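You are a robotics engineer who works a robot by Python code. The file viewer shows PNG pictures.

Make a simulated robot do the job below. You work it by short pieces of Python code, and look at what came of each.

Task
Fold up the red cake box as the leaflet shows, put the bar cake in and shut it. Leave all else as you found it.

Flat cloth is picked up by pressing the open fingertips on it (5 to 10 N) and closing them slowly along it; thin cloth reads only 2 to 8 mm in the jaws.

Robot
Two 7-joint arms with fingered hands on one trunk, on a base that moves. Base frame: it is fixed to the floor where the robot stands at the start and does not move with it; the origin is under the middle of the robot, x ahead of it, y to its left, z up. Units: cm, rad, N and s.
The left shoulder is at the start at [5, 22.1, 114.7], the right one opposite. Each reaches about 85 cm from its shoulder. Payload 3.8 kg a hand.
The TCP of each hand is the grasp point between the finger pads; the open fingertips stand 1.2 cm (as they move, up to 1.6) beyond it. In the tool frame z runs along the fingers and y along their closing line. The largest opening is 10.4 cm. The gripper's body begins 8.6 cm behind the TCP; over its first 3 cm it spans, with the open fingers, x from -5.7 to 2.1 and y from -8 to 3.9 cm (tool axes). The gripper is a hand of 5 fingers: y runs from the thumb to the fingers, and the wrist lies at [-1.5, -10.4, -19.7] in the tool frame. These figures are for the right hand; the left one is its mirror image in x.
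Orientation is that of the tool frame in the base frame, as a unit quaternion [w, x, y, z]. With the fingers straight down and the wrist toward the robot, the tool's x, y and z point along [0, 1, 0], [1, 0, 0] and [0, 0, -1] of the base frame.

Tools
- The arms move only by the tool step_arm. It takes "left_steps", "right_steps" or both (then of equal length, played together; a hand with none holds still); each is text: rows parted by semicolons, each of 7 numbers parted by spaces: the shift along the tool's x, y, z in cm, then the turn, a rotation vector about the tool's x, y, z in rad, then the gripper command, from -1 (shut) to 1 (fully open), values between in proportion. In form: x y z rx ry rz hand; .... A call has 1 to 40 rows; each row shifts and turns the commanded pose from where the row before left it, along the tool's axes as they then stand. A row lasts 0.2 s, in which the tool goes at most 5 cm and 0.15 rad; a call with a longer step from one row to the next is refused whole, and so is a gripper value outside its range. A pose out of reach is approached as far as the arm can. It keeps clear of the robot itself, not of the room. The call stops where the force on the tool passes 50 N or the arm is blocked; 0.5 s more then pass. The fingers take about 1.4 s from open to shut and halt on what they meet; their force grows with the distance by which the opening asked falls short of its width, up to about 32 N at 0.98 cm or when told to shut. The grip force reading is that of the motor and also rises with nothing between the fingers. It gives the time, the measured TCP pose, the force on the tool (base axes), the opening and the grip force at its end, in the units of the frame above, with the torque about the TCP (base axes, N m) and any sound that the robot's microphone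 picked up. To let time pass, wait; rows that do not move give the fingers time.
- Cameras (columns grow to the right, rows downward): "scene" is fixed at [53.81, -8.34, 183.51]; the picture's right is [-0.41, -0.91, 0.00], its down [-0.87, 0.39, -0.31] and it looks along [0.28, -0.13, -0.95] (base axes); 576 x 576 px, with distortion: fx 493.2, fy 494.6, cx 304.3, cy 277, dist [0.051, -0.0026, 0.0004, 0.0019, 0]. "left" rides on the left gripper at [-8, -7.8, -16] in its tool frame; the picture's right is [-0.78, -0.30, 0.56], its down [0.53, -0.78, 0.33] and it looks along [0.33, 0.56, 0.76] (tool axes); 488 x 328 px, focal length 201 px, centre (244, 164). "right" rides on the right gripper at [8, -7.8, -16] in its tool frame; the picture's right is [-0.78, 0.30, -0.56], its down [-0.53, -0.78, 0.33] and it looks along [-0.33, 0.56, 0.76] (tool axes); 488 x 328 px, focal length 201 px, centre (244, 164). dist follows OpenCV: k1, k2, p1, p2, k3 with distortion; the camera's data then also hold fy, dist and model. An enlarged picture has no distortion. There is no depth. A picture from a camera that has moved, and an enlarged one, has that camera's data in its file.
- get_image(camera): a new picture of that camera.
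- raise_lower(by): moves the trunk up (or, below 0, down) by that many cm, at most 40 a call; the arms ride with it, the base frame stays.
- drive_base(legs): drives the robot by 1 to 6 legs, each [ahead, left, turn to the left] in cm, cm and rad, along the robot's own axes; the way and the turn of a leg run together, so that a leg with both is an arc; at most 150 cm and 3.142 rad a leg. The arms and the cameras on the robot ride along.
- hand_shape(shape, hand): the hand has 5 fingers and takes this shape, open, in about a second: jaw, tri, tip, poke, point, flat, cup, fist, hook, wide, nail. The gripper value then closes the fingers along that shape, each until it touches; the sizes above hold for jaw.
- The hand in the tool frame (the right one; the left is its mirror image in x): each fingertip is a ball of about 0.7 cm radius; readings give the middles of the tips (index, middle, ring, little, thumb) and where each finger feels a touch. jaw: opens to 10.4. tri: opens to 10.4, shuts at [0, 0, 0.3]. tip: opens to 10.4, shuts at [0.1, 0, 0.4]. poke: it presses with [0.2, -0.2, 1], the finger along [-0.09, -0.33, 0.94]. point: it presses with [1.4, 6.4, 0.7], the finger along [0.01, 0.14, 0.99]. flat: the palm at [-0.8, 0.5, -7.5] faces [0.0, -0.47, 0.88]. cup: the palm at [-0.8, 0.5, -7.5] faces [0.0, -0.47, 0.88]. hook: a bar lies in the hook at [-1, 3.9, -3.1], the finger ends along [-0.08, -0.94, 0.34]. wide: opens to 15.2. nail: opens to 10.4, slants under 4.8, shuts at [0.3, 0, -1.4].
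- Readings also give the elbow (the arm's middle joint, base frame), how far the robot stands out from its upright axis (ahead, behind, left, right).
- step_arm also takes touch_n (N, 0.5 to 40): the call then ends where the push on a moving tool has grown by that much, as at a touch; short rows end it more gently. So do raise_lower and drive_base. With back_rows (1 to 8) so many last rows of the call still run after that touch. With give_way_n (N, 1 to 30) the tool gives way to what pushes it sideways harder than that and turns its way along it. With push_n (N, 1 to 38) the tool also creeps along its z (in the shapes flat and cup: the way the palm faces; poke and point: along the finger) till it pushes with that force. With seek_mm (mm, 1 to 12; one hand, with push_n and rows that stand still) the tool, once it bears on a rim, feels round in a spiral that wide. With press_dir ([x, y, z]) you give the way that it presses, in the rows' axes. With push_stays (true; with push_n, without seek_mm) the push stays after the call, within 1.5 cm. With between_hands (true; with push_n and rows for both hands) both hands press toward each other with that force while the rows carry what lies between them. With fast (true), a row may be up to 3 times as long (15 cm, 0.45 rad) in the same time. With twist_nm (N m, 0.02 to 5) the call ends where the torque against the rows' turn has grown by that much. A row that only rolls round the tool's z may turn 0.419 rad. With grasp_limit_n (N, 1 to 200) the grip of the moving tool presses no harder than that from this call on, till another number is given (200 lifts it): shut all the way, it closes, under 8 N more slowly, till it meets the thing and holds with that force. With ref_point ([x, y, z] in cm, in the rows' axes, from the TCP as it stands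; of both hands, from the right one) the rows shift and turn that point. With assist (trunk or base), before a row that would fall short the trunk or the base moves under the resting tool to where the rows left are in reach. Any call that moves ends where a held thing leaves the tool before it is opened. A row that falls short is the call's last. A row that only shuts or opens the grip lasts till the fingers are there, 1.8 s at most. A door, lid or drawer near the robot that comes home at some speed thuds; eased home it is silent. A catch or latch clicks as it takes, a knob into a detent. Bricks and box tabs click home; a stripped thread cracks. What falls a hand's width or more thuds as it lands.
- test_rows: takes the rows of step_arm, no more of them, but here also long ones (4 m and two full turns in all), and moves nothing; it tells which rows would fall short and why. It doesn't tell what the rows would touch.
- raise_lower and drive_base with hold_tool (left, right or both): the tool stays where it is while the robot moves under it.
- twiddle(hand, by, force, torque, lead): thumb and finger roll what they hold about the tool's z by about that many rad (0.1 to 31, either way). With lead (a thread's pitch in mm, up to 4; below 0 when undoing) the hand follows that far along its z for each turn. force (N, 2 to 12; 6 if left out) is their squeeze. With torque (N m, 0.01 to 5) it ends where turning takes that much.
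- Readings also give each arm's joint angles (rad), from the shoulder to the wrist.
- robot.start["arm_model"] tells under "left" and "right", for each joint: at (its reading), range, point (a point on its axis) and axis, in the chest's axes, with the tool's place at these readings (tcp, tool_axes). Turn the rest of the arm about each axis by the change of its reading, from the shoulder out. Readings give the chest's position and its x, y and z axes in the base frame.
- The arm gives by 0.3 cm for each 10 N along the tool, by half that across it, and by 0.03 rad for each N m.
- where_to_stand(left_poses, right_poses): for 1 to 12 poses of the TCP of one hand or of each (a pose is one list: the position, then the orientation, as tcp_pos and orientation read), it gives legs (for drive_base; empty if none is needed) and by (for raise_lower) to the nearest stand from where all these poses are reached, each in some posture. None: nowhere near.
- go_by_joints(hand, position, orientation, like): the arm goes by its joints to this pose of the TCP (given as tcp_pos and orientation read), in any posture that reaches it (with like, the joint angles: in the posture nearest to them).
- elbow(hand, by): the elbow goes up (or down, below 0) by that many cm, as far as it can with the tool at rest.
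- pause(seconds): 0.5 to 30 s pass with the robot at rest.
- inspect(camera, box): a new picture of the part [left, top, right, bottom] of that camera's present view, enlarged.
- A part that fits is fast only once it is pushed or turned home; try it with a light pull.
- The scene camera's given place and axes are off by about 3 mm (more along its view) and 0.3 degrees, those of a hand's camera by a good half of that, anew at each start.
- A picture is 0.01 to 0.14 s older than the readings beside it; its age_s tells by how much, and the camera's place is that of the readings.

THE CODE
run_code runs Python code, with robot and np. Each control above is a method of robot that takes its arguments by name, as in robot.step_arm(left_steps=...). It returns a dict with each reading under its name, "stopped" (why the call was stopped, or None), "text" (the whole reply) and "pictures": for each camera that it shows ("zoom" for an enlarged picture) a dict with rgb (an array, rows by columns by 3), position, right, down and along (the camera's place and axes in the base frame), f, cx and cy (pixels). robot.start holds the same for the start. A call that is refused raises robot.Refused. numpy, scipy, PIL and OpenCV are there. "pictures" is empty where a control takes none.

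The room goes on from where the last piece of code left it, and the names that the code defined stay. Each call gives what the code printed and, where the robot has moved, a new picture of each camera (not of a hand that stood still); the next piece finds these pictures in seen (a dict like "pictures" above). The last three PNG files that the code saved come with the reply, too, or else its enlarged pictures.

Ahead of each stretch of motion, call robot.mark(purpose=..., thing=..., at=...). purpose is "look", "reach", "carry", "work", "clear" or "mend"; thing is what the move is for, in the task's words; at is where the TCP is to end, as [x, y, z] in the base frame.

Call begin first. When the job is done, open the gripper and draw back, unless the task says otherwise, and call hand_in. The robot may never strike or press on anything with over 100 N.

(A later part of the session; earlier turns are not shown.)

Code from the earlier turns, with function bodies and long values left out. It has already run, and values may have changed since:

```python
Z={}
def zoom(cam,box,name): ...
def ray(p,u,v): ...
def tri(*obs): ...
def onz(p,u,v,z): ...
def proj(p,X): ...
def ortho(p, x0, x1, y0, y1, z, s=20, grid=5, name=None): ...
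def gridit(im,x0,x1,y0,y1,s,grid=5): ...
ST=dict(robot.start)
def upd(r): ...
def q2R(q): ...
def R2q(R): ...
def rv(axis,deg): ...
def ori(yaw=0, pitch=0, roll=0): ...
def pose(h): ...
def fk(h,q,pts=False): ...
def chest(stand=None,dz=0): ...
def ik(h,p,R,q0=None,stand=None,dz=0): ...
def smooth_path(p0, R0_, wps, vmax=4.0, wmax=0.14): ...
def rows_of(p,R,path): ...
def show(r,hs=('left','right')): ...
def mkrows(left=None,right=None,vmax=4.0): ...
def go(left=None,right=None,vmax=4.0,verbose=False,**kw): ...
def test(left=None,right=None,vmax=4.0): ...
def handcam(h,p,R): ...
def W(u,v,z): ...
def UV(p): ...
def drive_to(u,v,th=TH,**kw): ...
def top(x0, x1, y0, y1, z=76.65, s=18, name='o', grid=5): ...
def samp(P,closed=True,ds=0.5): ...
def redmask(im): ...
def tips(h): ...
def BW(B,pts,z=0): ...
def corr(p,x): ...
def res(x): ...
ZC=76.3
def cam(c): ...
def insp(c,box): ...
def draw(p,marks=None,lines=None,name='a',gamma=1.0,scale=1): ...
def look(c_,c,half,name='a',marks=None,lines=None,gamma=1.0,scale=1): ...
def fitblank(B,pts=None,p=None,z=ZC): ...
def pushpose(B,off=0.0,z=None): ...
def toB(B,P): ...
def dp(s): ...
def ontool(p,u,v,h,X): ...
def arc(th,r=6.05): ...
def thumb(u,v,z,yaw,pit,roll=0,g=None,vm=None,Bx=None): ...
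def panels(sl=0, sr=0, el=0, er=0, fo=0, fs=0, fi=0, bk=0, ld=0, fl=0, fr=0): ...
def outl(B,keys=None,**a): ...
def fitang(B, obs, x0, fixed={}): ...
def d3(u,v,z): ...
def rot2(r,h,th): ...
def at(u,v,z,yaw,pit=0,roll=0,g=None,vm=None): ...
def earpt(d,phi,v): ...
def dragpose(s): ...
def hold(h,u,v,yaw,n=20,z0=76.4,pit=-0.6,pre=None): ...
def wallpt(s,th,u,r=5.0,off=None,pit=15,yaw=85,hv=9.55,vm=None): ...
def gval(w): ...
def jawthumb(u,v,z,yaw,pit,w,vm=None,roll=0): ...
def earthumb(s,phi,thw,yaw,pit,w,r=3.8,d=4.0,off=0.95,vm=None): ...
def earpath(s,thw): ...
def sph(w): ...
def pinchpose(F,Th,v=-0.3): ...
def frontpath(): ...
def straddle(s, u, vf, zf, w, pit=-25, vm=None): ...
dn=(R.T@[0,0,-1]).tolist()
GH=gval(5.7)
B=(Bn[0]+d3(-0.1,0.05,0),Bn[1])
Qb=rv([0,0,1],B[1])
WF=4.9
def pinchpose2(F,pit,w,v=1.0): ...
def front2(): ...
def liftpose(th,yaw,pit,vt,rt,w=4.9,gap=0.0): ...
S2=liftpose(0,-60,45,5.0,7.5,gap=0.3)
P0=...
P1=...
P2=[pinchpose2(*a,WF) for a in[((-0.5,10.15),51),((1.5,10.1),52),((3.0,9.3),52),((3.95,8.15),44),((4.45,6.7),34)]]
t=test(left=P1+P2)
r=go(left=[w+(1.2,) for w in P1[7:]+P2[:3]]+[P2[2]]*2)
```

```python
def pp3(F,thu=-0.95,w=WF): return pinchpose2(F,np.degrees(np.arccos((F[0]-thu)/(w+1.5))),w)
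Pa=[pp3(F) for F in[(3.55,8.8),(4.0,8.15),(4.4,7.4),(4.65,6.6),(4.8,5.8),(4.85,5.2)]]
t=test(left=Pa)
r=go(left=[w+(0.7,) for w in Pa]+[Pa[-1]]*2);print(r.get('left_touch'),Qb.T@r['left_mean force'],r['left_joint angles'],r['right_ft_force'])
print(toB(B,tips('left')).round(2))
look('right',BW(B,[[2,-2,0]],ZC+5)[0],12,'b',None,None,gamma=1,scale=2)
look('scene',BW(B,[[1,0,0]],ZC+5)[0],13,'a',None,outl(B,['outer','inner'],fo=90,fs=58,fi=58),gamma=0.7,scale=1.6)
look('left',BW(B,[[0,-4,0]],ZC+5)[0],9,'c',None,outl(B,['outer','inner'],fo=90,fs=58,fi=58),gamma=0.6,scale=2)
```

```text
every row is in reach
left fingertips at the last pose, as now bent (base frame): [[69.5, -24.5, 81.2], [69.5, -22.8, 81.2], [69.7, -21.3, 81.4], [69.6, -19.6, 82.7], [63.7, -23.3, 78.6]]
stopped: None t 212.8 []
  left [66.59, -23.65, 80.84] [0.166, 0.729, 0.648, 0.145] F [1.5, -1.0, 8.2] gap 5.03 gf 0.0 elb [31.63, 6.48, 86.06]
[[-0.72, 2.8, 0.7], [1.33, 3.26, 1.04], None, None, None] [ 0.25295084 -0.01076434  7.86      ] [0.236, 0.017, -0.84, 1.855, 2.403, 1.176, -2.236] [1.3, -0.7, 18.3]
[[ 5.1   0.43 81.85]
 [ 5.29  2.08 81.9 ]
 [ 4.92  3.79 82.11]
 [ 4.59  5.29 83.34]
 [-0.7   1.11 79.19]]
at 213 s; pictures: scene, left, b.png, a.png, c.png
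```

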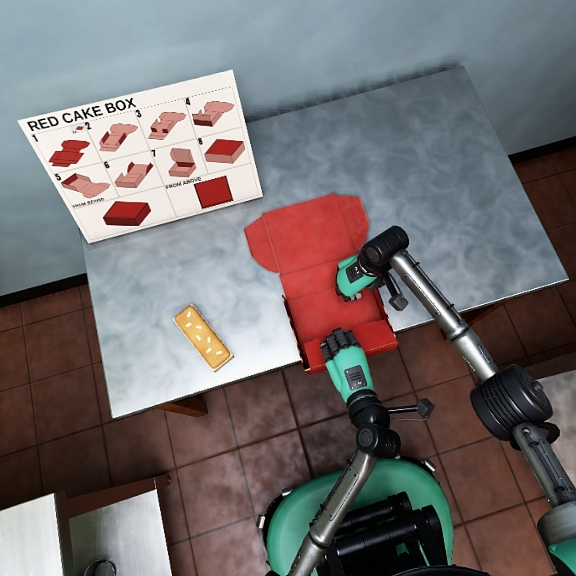

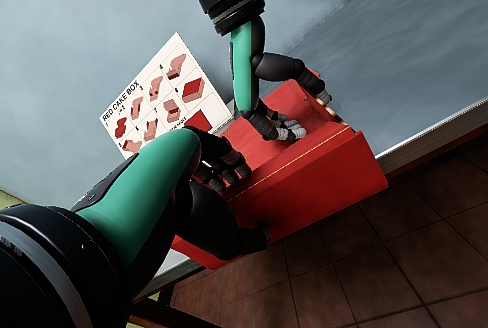

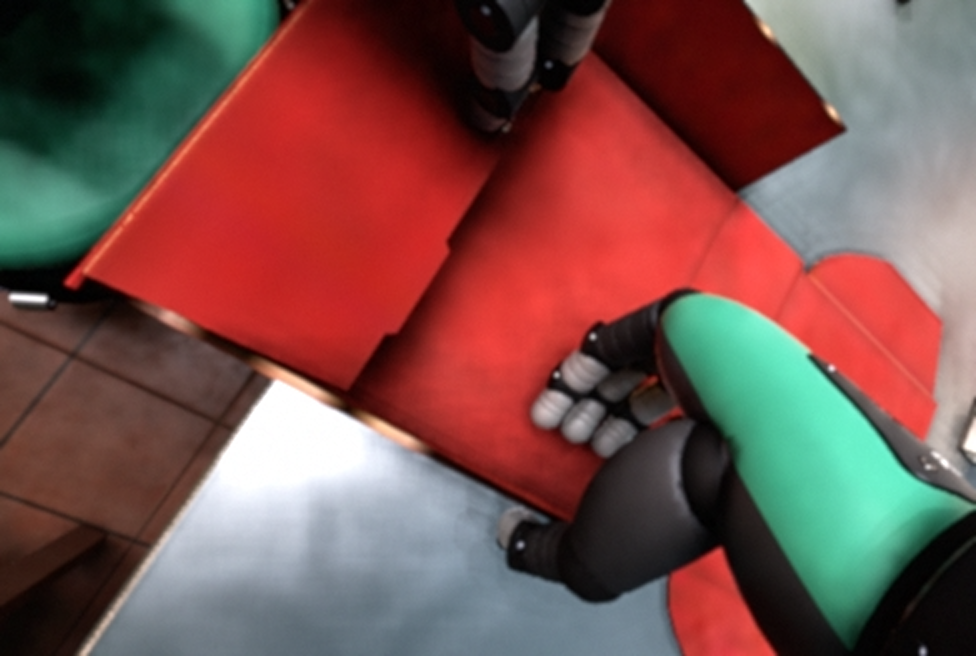

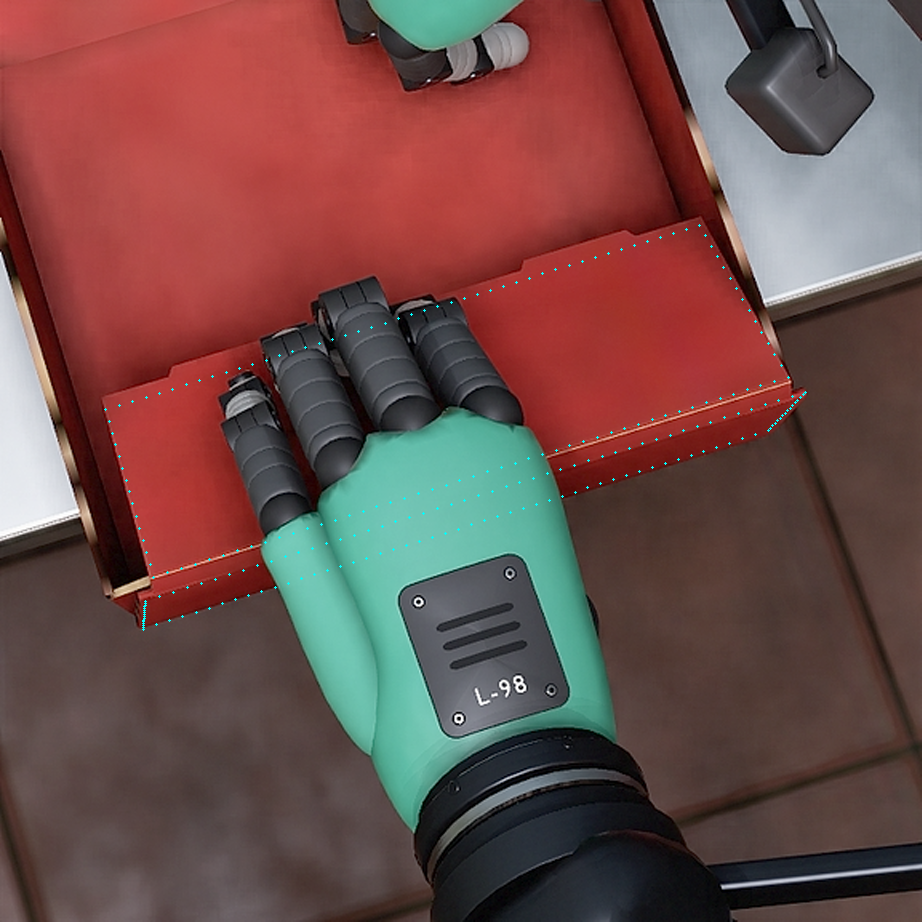

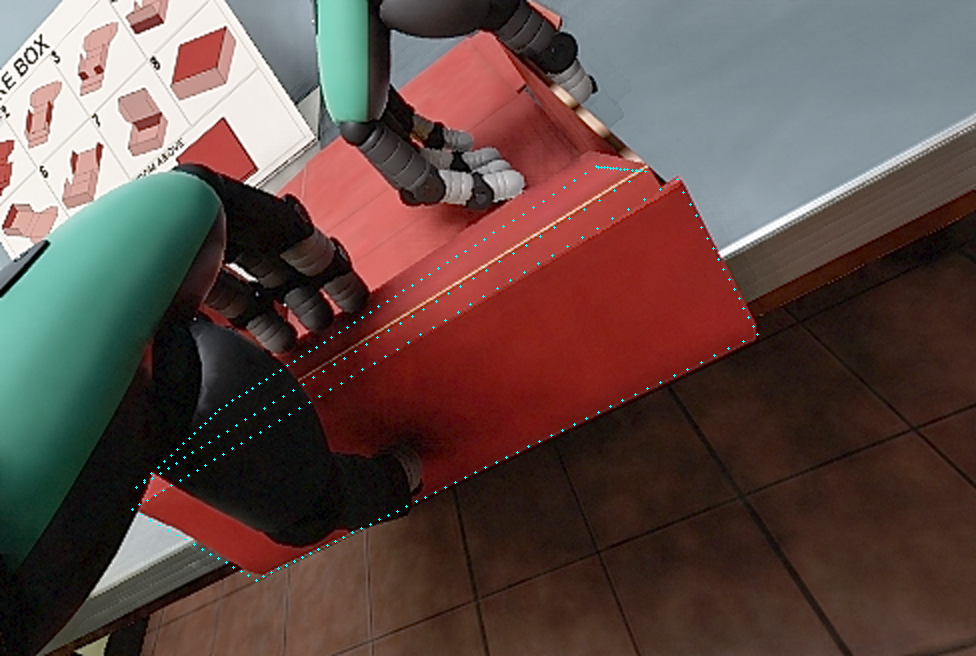

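```python
Pb=[pinchpose(F,T,1.0) for F,T in[((4.55,4.8),(-0.95,2.8)),((4.15,4.2),(-0.95,2.7)),((3.65,3.65),(-0.95,2.6)),((3.1,3.2),(-0.95,2.5)),((2.6,2.9),(-0.95,2.4))]]
t=test(left=Pb+[pinchpose((1.5,2.6),(-0.9,2.3),1.0)])
if 'short' not in t['text']:
    r=go(left=[w+(0.5,) for w in Pb]+[Pb[-1]]*3,grasp_limit_n=22,verbose=True)
    print(toB(B,tips('left')).round(2))
    look('right',BW(B,[[2,-2,0]],ZC+3)[0],11,'b',None,None,gamma=1,scale=2)
    look('scene',BW(B,[[1,0,0]],ZC+5)[0],13,'a',None,None,gamma=0.7,scale=1.6)
    look('left',BW(B,[[0,-4,0]],ZC+5)[0],9,'c',None,outl(B,['outer','inner'],fo=90,fs=80,fi=80),gamma=0.6,scale=2)
```

```text
every row is in reach
left fingertips at the last pose, as now bent (base frame): [[67.9, -24.4, 78.3], [68.3, -22.7, 78.3], [68.2, -21.1, 78.6], [68.5, -19.5, 79.9], [61.6, -23.1, 77.7]]
time_s: 214.7
left_tcp_pos: [65.98, -23.62, 80.74]
left_orientation: [0.074, 0.742, 0.664, 0.064]
left_ft_force: [5.6, 2.5, 35.3]
left_mean force: [6.65, 2.1, 34.94]
left_torque: [0.08, -1.37, 0.07]
left_finger_gap: 5.14
left_gripper_force: 5.6
left_shape: jaw
left_fingertips: [[-0.48, 3.74, 0.48], [1.15, 3.93, 0.3], [2.83, 3.53, 0.05], [4.24, 3.04, -1.25], [0.01, -2.55, 0.17]]
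left_touch: [[-0.75, 3.7, 0.88], [1.55, 3.89, 1.11], [3.14, 3.4, 0.7], -, -]
left_joint angles: [0.374, -0.014, -0.815, 1.836, 2.693, 1.426, -2.34]
left_elbow: [35.46, 5.27, 86.83]
right_tcp_pos: [77.54, -33.95, 78.19]
right_orientation: [-0.011, 0.07, 0.975, -0.209]
right_ft_force: [4.1, -2.5, 16.2]
right_mean force: [3.6, -2.77, 16.86]
right_still pressing with: 18
right_torque: [0.42, -0.05, -0.09]
right_finger_gap: 4.2
right_gripper_force: 0.7
right_shape: jaw
right_fingertips: [[0.45, 2.21, 0.21], [-1.1, 2.49, 0.28], [-2.74, 2.5, 0.03], [-4.23, 2.77, -1.23], [-0.01, -2.94, 0.27]]
right_touch: [[0.99, 2.18, 1.09], [-0.89, 2.9, 0.72], -, -, [0.23, -3.08, -3.09]]
right_joint angles: [1.133, 0.164, -0.689, 0.805, 0.855, -1.538, -1.21]
right_elbow: [46.5, -41.19, 101.15]
left joints allow a turn about the tool's z of: [0.175, -0.349]
trunk travel left (down, up): [-22.7, 22.9]
robot x, y, heading: [19.17, -12.33, -0.128]
stands out: [66.8, 37.4, 35.7, 36.5]
chest position: [19.85, -12.24, 115.44]
chest axes: [[0.9827, -0.1266, -0.1351], [0.1276, 0.9918, -0.0007], [0.1341, -0.0166, 0.9908]]
[[ 5.19  0.55 81.  ]
 [ 5.33  2.18 81.21]
 [ 4.88  3.86 81.37]
 [ 4.14  5.27 82.54]
 [-1.04  1.01 80.08]]
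at 216 s; pictures: scene, left, b.png, a.png, c.png
```

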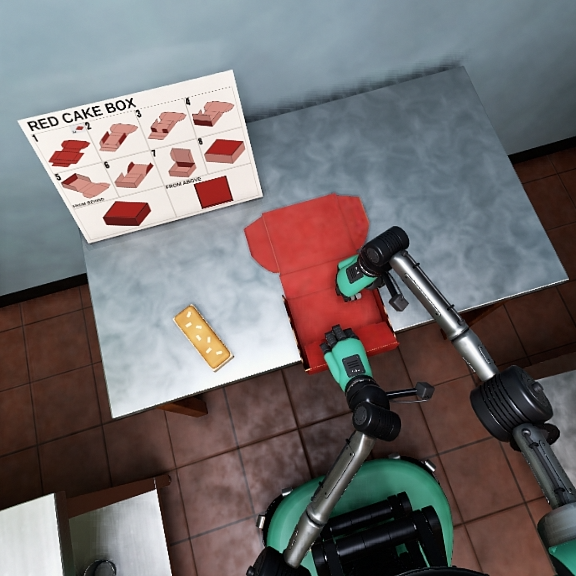

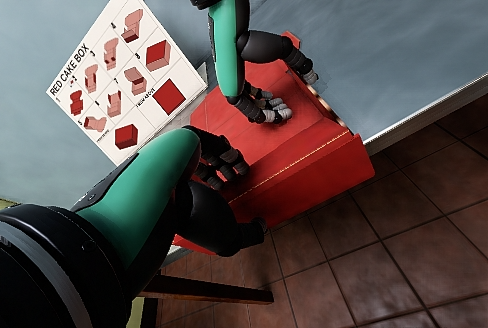

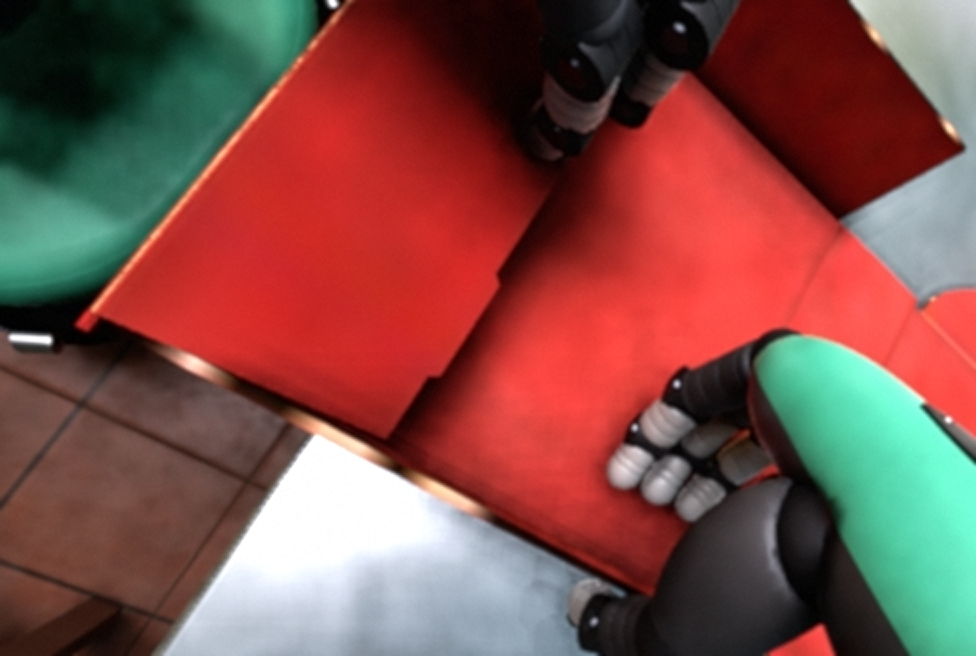

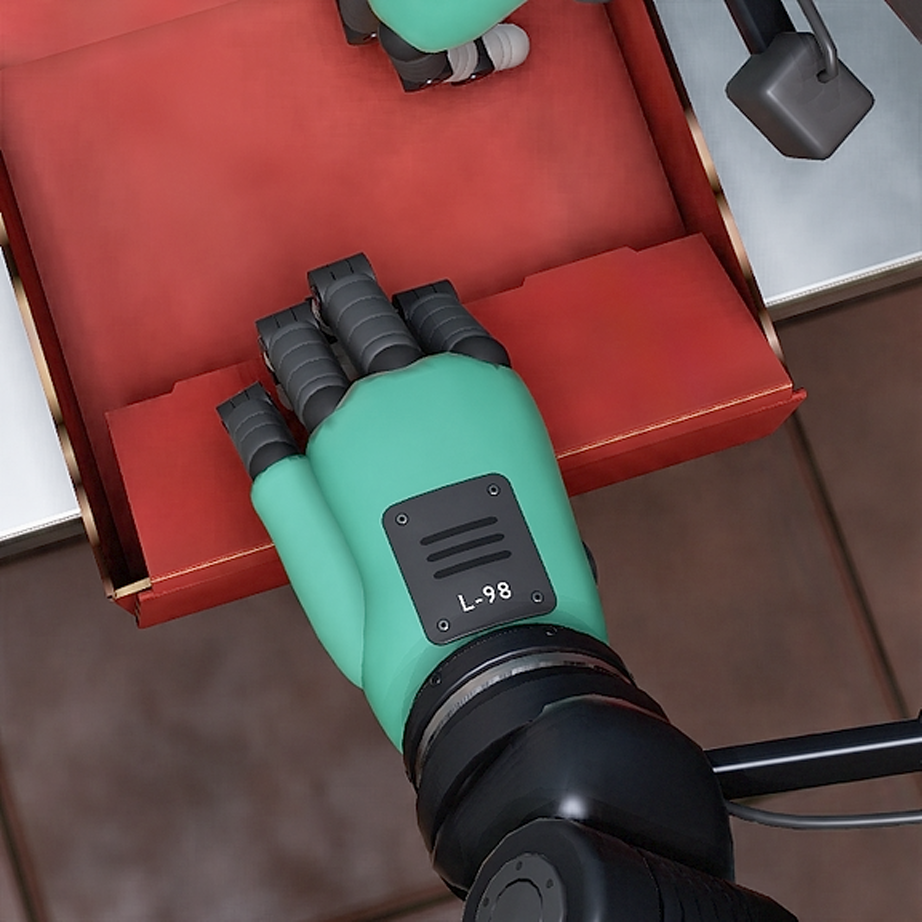

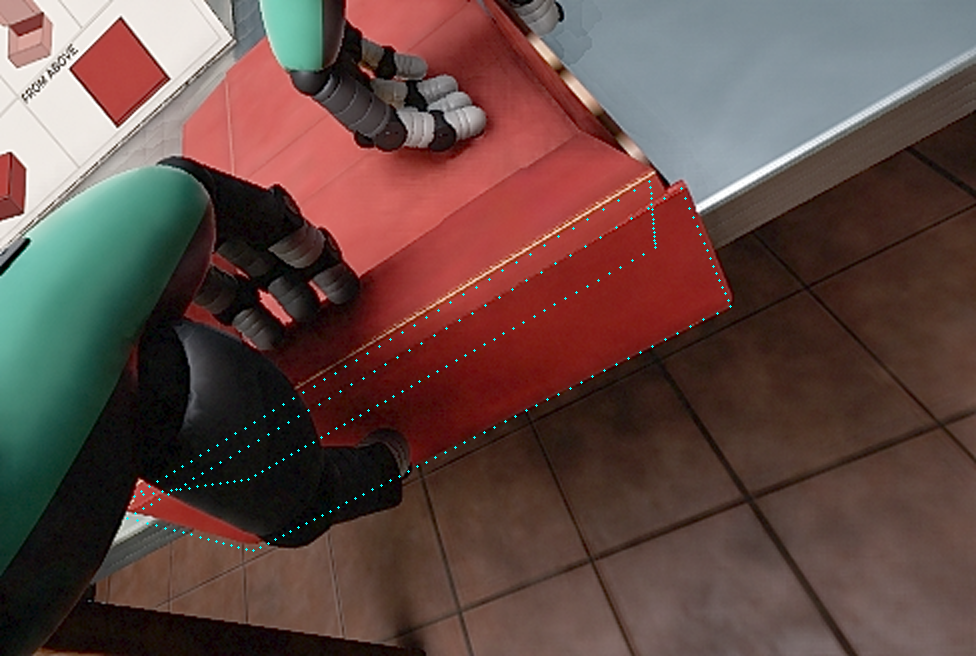

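```python
a=Z['a']
for nm,uv,z in [('Rwall top',(668,50),82.25),('Rwall top',(712,175),82.25),('Rwall top',(765,330),82.25),('crease R end',(790,385),82.8),('crease L end',(150,583),82.8),('outer top R',(805,392),82.3),('outer top L',(137,598),82.3),('Lwall top',(112,595),82.2),('Lwall top',(25,300),82.2)]:
    print(nm,toB(B,onz(a,uv[0]/1.6,uv[1]/1.6,z)).round(2))
robot.mark(purpose="mend",thing="inner front wall",at=Pa[-2][0].round(1).tolist())
p,R=pose('left')
r=go(left=[(p+[0,0,2.0],R,gval(4.9),0.5)]+[(p+[0,0,2.0],R,gval(4.9))]*2);print(r.get('left_touch'),r.get('left_mean force'),toB(B,tips('left')).round(2))
look('scene',BW(B,[[1,-8,0]],ZC+6)[0],4,'c',None,None,gamma=0.7,scale=1.4)
look('right',BW(B,[[1,-8,0]],ZC+6)[0],5,'b',None,None,gamma=1,scale=2)
```

```text
Rwall top [[10.5  -9.5  82.25]]
Rwall top [[ 6.64 -9.41 82.25]]
Rwall top [[ 1.98 -9.27 82.25]]
crease R end [[ 0.23 -9.26 82.8 ]]
crease L end [[ 0.34  9.44 82.8 ]]
outer top R [[-2.00e-02 -9.71e+00  8.23e+01]]
outer top L [[ 0.12  9.88 82.3 ]]
Lwall top [[ 0.42 10.51 82.2 ]]
Lwall top [[ 9.04 10.38 82.2 ]]
stopped: None t 218.3 []
  left [65.85, -23.57, 81.22] [0.055, 0.743, 0.665, 0.05] F [9.0, 0.4, 8.2] gap 5.32 gf 0.0 elb [35.8, 4.73, 86.86]
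[[-0.68, 3.12, 0.88], [1.26, 3.69, 1.27], None, None, None] [7.51, 0.89, 9.14] [[ 4.76  0.42 81.31]
 [ 4.99  2.24 81.26]
 [ 4.49  3.8  81.67]
 [ 4.49  5.34 82.93]
 [-1.87  1.04 80.37]]
at 218 s; pictures: scene, left, c.png, b.png
```

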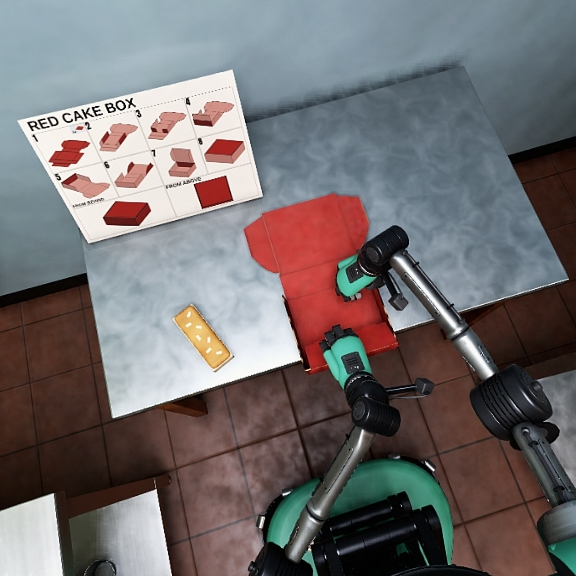

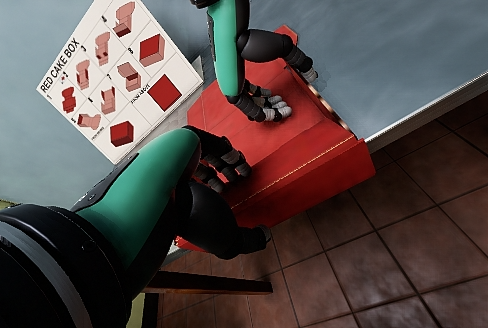

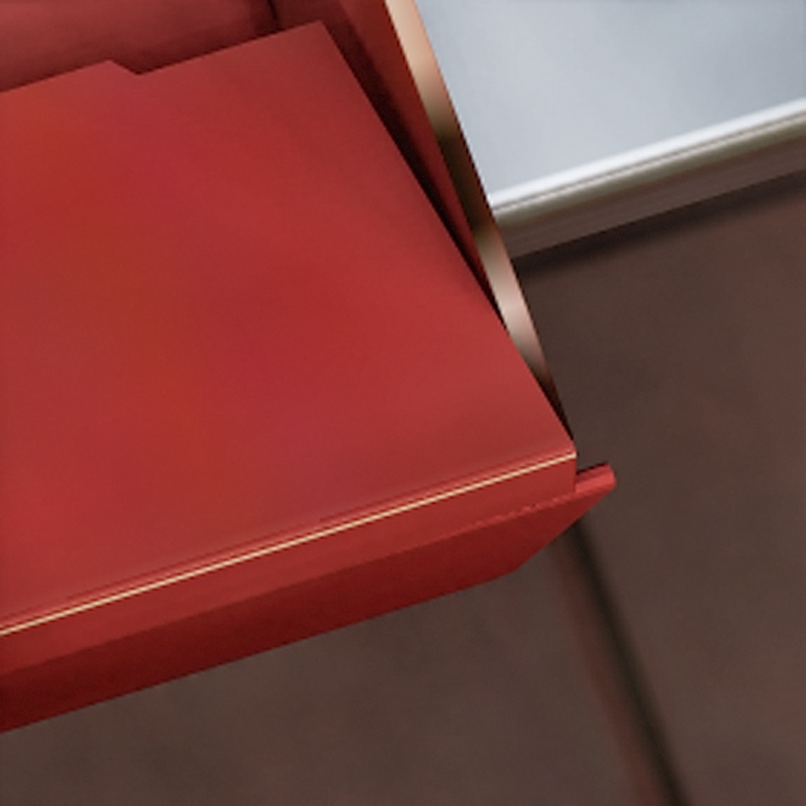

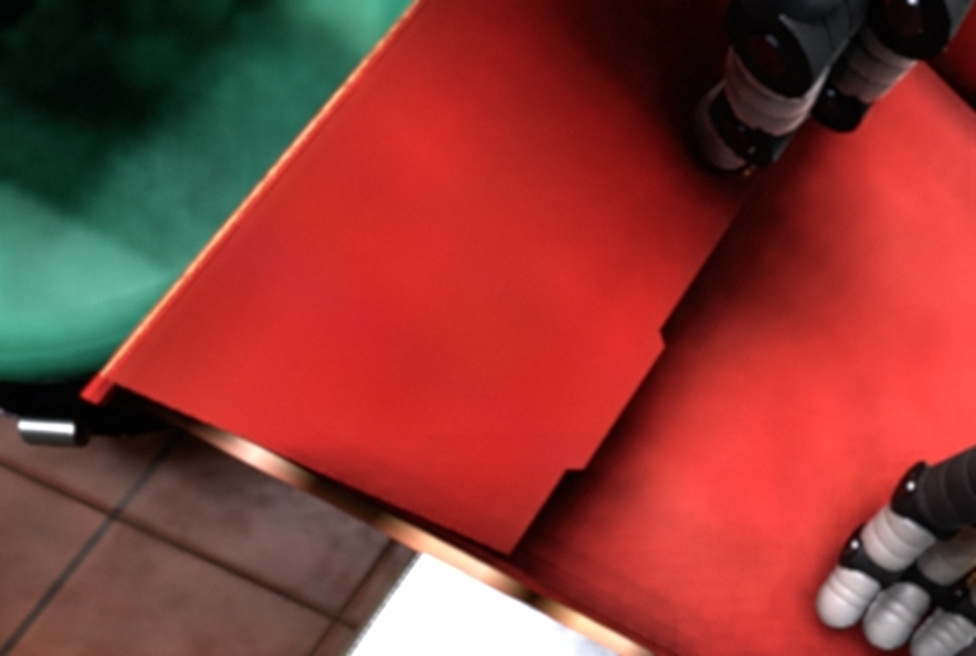

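```python
import inspect as _i
print(B)
print(pose('left'),pose('right'))
print(ST.keys())
```

```text
(array([ 64.44784881, -24.45812793,   0.        ]), np.float64(-6.653521274192326))
(array([ 65.85, -23.57,  81.22]), array([[ 0.11037118,  0.98288756,  0.14747964],
       [ 0.99388977, -0.10932097, -0.01523306],
       [ 0.00115023,  0.1482598 , -0.98894778]])) (array([ 77.59, -33.95,  78.17]), array([[-0.99047376,  0.12758922, -0.05179491],
       [ 0.13761095,  0.90348892, -0.40591993],
       [-0.00499488, -0.40918059, -0.91243975]]))
dict_keys(['stopped', 'text', 'time_s', 'left_tcp_pos', 'left_orientation', 'left_ft_force', 'left_torque', 'left_finger_gap', 'left_gripper_force', 'left_shape', 'left_fingertips', 'left_joint angles', 'left_elbow', 'right_tcp_pos', 'right_orientation', 'right_ft_force', 'right_torque', 'right_finger_gap', 'right_gripper_force', 'right_shape', 'right_fingertips', 'right_joint angles', 'right_elbow', 'trunk travel left (down, up)', 'robot x, y, heading', 'stands out', 'chest position', 'chest axes', 'pictures', 'arm_model', "left joints allow a turn about the tool's z of", "right joints allow a turn about the tool's z of", 'left_mean force', 'left_touch', 'right_mean force', 'stopped in row 3 (left hand)', 'right_touch', 'stopped in row 7 (right hand)', 'right_still pressing with', 'stopped in row 6 (right hand)', 'stopped in row 5 (right hand)', 'stopped in row 6 (left hand)', 'stopped in row 4 (left hand)', 'stopped in row 2 (right hand)', 'stopped in row 5 (left hand)', 'left_still pressing with'])
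at 218 s; pictures: none, as the robot has not moved
```

```python
print(ST['text'])
print(Pa);print(Pb);print(GH,dn)
look('scene',BW(B,[[6,0,0]],79)[0],16,'s')
c=cam('left');from PIL import Image
Image.fromarray(c['rgb']).resize((976,656)).save('l.png')
c=cam('right');Image.fromarray(c['rgb']).resize((976,656)).save('r.png')
```

```text
time_s: 218.3
left_tcp_pos: [65.85, -23.57, 81.22]
left_orientation: [0.055, 0.743, 0.665, 0.05]
left_ft_force: [9.0, 0.4, 8.2]
left_mean force: [7.51, 0.89, 9.14]
left_torque: [0.03, -0.4, 0.02]
left_finger_gap: 5.32
left_gripper_force: 0.0
left_shape: jaw
left_fingertips: [[-0.64, 3.44, 0.42], [1.17, 3.67, 0.51], [2.74, 3.25, 0.04], [4.28, 3.44, -1.21], [0.01, -3.25, 0.37]]
left_touch: [[-0.68, 3.12, 0.88], [1.26, 3.69, 1.27], -, -, -]
left_joint angles: [0.391, -0.031, -0.796, 1.838, 2.731, 1.477, -2.377]
left_elbow: [35.8, 4.73, 86.86]
right_tcp_pos: [77.59, -33.95, 78.17]
right_orientation: [-0.012, 0.068, 0.976, -0.209]
right_ft_force: [-2.1, -1.2, 18.3]
right_mean force: [-1.52, -1.84, 18.59]
right_still pressing with: 18
right_torque: [0.49, -0.05, -0.04]
right_finger_gap: 4.19
right_gripper_force: 0.7
right_shape: jaw
right_fingertips: [[0.57, 2.2, 0.18], [-1.11, 2.35, 0.29], [-2.74, 2.5, 0.03], [-4.23, 2.77, -1.23], [0.12, -2.9, 0.37]]
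right_touch: [[1.01, 2.18, 0.96], [-0.84, 2.87, 0.83], -, -, [0.08, -3.11, -3.12]]
right_joint angles: [1.134, 0.164, -0.689, 0.808, 0.857, -1.543, -1.21]
right_elbow: [46.5, -41.19, 101.15]
left joints allow a turn about the tool's z of: [0.175, -0.349]
trunk travel left (down, up): [-22.7, 22.9]
robot x, y, heading: [19.16, -12.33, -0.128]
stands out: [66.9, 37.4, 35.7, 36.5]
chest position: [19.97, -12.38, 115.34]
chest axes: [[0.9824, -0.1265, -0.1371], [0.1277, 0.9918, -0.0004], [0.1361, -0.0171, 0.9906]]
[(array([ 65.64268075, -23.59072518,  82.95623501]), array([[ 0.11586503,  0.69838943,  0.70627721],
       [ 0.99326497, -0.0814676 , -0.08238772],
       [ 0.        ,  0.71106627, -0.703125  ]]), -0.05769230769230771), (array([ 65.89649314, -23.62033257,  82.57400453]), array([[ 0.11586503,  0.76822837,  0.62960342],
       [ 0.99326497, -0.08961436, -0.07344367],
       [ 0.        ,  0.63387257, -0.7734375 ]]), -0.05769230769230771), (array([ 66.12781638, -23.64731658,  82.11378048]), array([[ 0.11586503,  0.83030743,  0.5451283 ],
       [ 0.99326497, -0.09685593, -0.06358959],
       [ 0.        ,  0.54882465, -0.8359375 ]]), -0.05769230769230771), (array([ 66.27640756, -23.66464984,  81.53126281]), array([[ 0.11586503,  0.86910685,  0.48086233],
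       [ 0.99326497, -0.1013819 , -0.05609292],
       [ 0.        ,  0.48412292, -0.875     ]]), -0.05769230769230771), (array([ 66.36771781, -23.67530125,  80.88128365]), array([[ 0.11586503,  0.89238649,  0.43614406],
       [ 0.99326497, -0.10409749, -0.0508765 ],
       [ 0.        ,  0.43910142, -0.8984375 ]]), -0.05769230769230771), (array([ 66.39862461, -23.67890655,  80.33554968]), array([[ 0.11586503,  0.90014638,  0.41989498],
       [ 0.99326497, -0.10500269, -0.04898103],
       [ 0.        ,  0.42274216, -0.90625   ]]), -0.05769230769230771)]
[(array([ 66.28964273, -23.66619374,  80.26782105]), array([[ 0.11586503,  0.93346388,  0.33944141],
       [ 0.99326497, -0.1088892 , -0.03959607],
       [ 0.        ,  0.34174306, -0.93979342]]), -0.16300962396926677), (array([ 66.1108979 , -23.64534303,  79.92110528]), array([[ 0.11586503,  0.95290414,  0.28026592],
       [ 0.99326497, -0.11115691, -0.03269321],
       [ 0.        ,  0.28216632, -0.9593655 ]]), -0.2661512415383067), (array([ 65.88230721, -23.61867777,  79.59810261]), array([[ 0.11586503,  0.96835809,  0.22103826],
       [ 0.99326497, -0.11295963, -0.02578426],
       [ 0.        ,  0.22253705, -0.97492423]]), -0.3810931966662632), (array([ 65.62627783, -23.58881177,  79.32384045]), array([[ 0.11586503,  0.97875316,  0.16916721],
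       [ 0.99326497, -0.11417222, -0.01973347],
       [ 0.        ,  0.17031429, -0.98538979]]), -0.49806756509376615), (array([ 65.38800596, -23.5610172 ,  79.12384591]), array([[ 0.11586503,  0.9835573 ,  0.1385292 ],
       [ 0.99326497, -0.11473263, -0.01615952],
       [ 0.        ,  0.13946852, -0.99022651]]), -0.5990310857598711)]
0.09615384615384626 [-0.003157070246813668, 0.4193941746251979, 0.9077987437741394]
at 218 s; pictures: s.png, l.png, r.png
```

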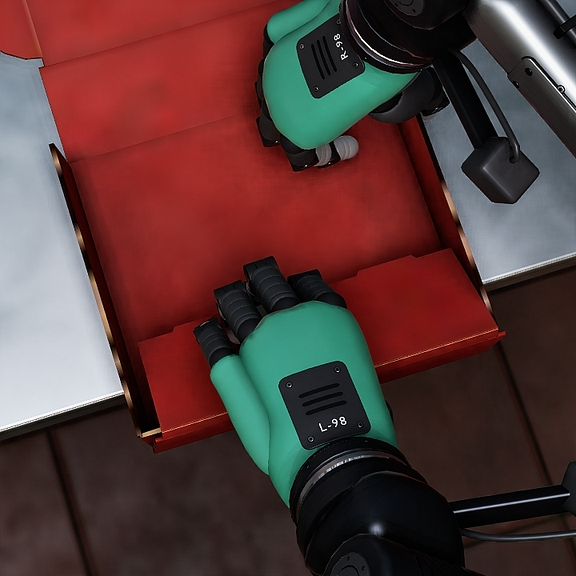

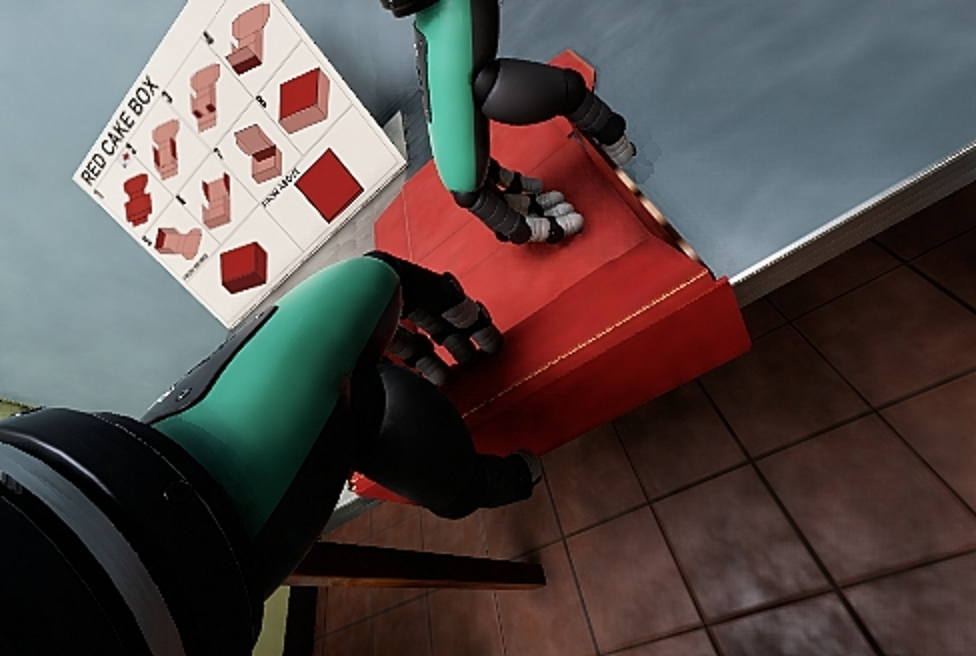

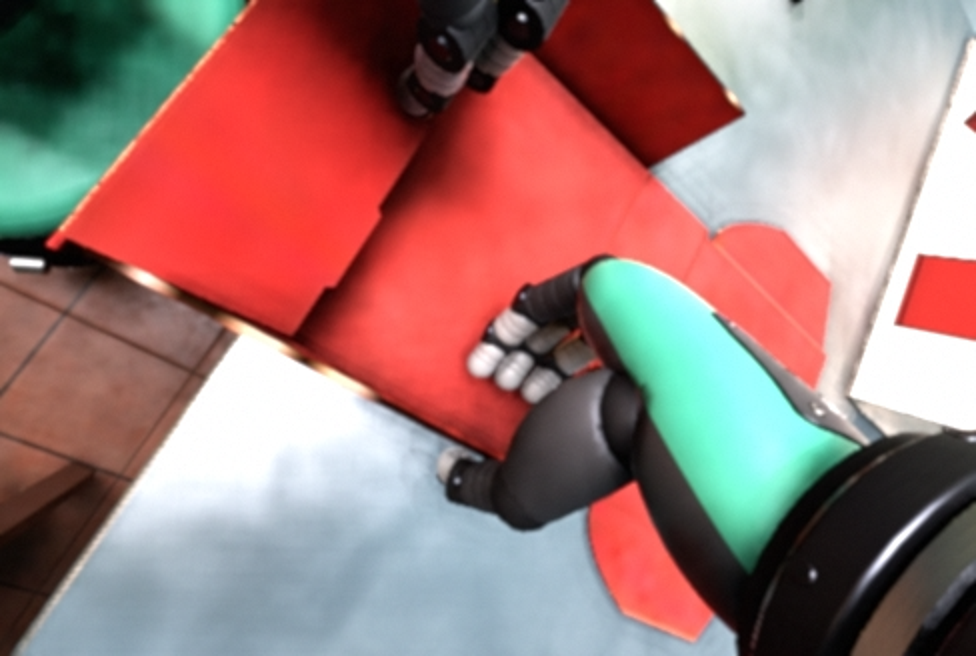

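```python
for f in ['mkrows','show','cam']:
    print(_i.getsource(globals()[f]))
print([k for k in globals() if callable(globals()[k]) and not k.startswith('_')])
print(toB(B,tips('right')).round(2));print(toB(B,tips('left')).round(2))
look('scene',BW(B,[[3,-9,0]],81)[0],6,'s',gamma=0.7)
look('right',BW(B,[[3,-9,0]],81)[0],5,'r',gamma=0.9)
```

```text
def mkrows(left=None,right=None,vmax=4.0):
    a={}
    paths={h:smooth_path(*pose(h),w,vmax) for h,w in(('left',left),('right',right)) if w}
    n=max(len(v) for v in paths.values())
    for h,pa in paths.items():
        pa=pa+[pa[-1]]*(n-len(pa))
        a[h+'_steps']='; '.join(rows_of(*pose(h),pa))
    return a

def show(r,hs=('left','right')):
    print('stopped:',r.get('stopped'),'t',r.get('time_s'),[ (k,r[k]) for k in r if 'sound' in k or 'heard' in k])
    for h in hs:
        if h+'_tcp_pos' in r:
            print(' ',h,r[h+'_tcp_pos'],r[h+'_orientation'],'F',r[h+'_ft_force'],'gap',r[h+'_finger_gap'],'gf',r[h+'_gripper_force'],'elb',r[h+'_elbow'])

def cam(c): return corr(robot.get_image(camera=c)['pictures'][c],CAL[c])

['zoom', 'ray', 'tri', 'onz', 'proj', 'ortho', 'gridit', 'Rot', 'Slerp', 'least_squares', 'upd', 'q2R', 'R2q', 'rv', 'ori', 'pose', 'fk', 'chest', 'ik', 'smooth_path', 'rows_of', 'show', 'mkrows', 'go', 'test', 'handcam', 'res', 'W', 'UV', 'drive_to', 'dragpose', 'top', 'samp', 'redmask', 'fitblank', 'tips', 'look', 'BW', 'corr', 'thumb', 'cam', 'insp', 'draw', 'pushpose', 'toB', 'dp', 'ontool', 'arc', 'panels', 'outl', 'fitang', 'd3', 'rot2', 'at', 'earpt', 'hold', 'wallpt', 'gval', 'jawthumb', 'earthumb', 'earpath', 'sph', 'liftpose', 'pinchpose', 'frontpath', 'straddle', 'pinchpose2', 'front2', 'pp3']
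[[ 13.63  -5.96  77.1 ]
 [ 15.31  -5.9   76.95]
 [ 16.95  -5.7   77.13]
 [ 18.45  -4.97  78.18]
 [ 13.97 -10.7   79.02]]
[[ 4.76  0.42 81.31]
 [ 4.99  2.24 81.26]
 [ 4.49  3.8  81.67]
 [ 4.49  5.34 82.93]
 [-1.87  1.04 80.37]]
at 218 s; pictures: s.png, r.png
```

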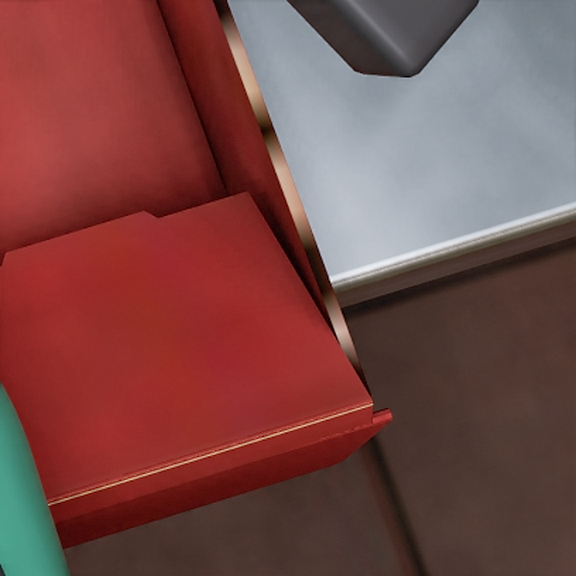

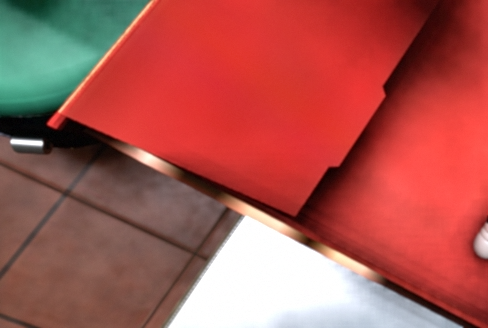

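```python
p,R=pose('left')
t=p+d3(0.35,0,0.75)
robot.mark(purpose="mend",thing="inner front wall, ease off the side wall's top",at=t.round(1).tolist())
r=go(left=[(t,R,gval(4.9),1.0)]);print(r.get('left_touch'))
p,R=pose('right')
robot.mark(purpose="mend",thing="right side wall, let it stand upright",at=p.round(1).tolist())
ref=[-0.3,2.4,0.5]
rows='; '.join([f'0 0 0 -0.037 0 0 {GH}']*3+[f'0 0 0 0 0 0 {GH}']*2)
Rn=R@rv([1,0,0],-3)
r=upd(robot.step_arm(right_steps=rows,ref_point=ref,push_n=18,press_dir=(Rn.T@[0,0,-1]).tolist(),push_stays=True));show(r);print(r.get('right_touch'))
print(toB(B,tips('right')).round(2));print(toB(B,tips('left')).round(2))
look('scene',BW(B,[[3,-9,0]],81)[0],6,'s',gamma=0.7)
look('right',BW(B,[[3,-9,0]],81)[0],5,'r',gamma=0.9)
```

```text
stopped: None t 219.0 []
  left [66.12, -23.58, 81.61] [0.051, 0.745, 0.664, 0.047] F [5.9, 0.0, 5.3] gap 4.62 gf 0.1 elb [36.4, 4.44, 87.44]
[[-0.52, 2.3, 0.79], [1.2, 2.77, 1.16], None, None, None]
stopped: None t 220.5 []
  left [66.0, -23.69, 81.6] [0.05, 0.744, 0.664, 0.046] F [3.5, 0.8, 5.2] gap 4.77 gf 0.0 elb [36.46, 4.64, 87.2]
  right [77.62, -34.02, 77.89] [-0.008, 0.072, 0.985, -0.156] F [-1.2, -0.1, 18.1] gap 3.8 gf 0.2 elb [45.79, -42.16, 100.04]
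[[0.98, 2.09, 1.0], [-0.88, 2.45, 0.91], None, None, [0.1, -2.94, -3.66]]
[[ 13.65  -6.06  77.05]
 [ 15.37  -5.86  76.9 ]
 [ 16.98  -5.77  77.14]
 [ 18.41  -5.22  78.18]
 [ 14.16 -10.53  78.48]]
[[ 4.57  0.4  81.56]
 [ 4.45  2.07 81.68]
 [ 4.67  3.69 82.01]
 [ 4.69  5.23 83.27]
 [-1.77  1.   80.85]]
at 220 s; pictures: scene, right, left, s.png, r.png
```

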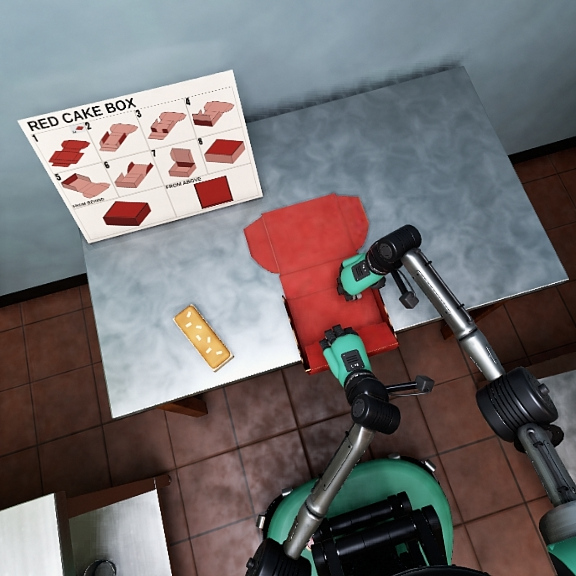

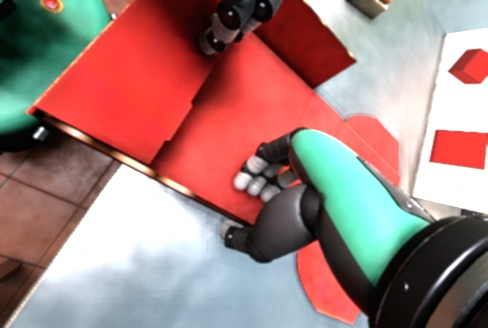

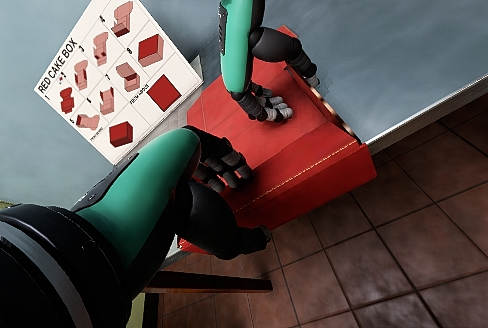

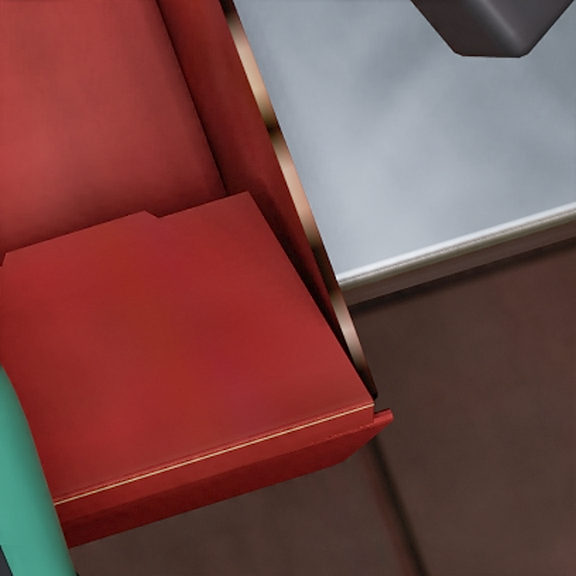

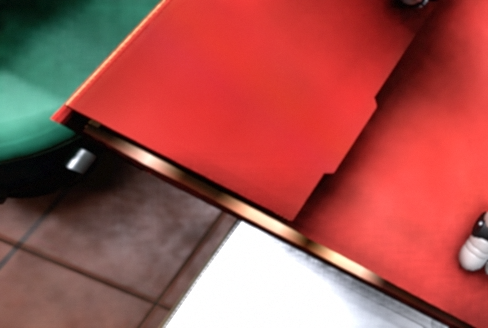

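```python
look('right',BW(B,[[1,-9.3,0]],82)[0],2.5,'r',gamma=0.7,scale=2)
look('left',BW(B,[[1,-9.3,0]],82)[0],3.5,'l',gamma=0.6,scale=2)
look('scene',BW(B,[[2,9.3,0]],81.5)[0],5,'s',gamma=0.6)
```

```text
at 220 s; pictures: r.png, l.png, s.png
```

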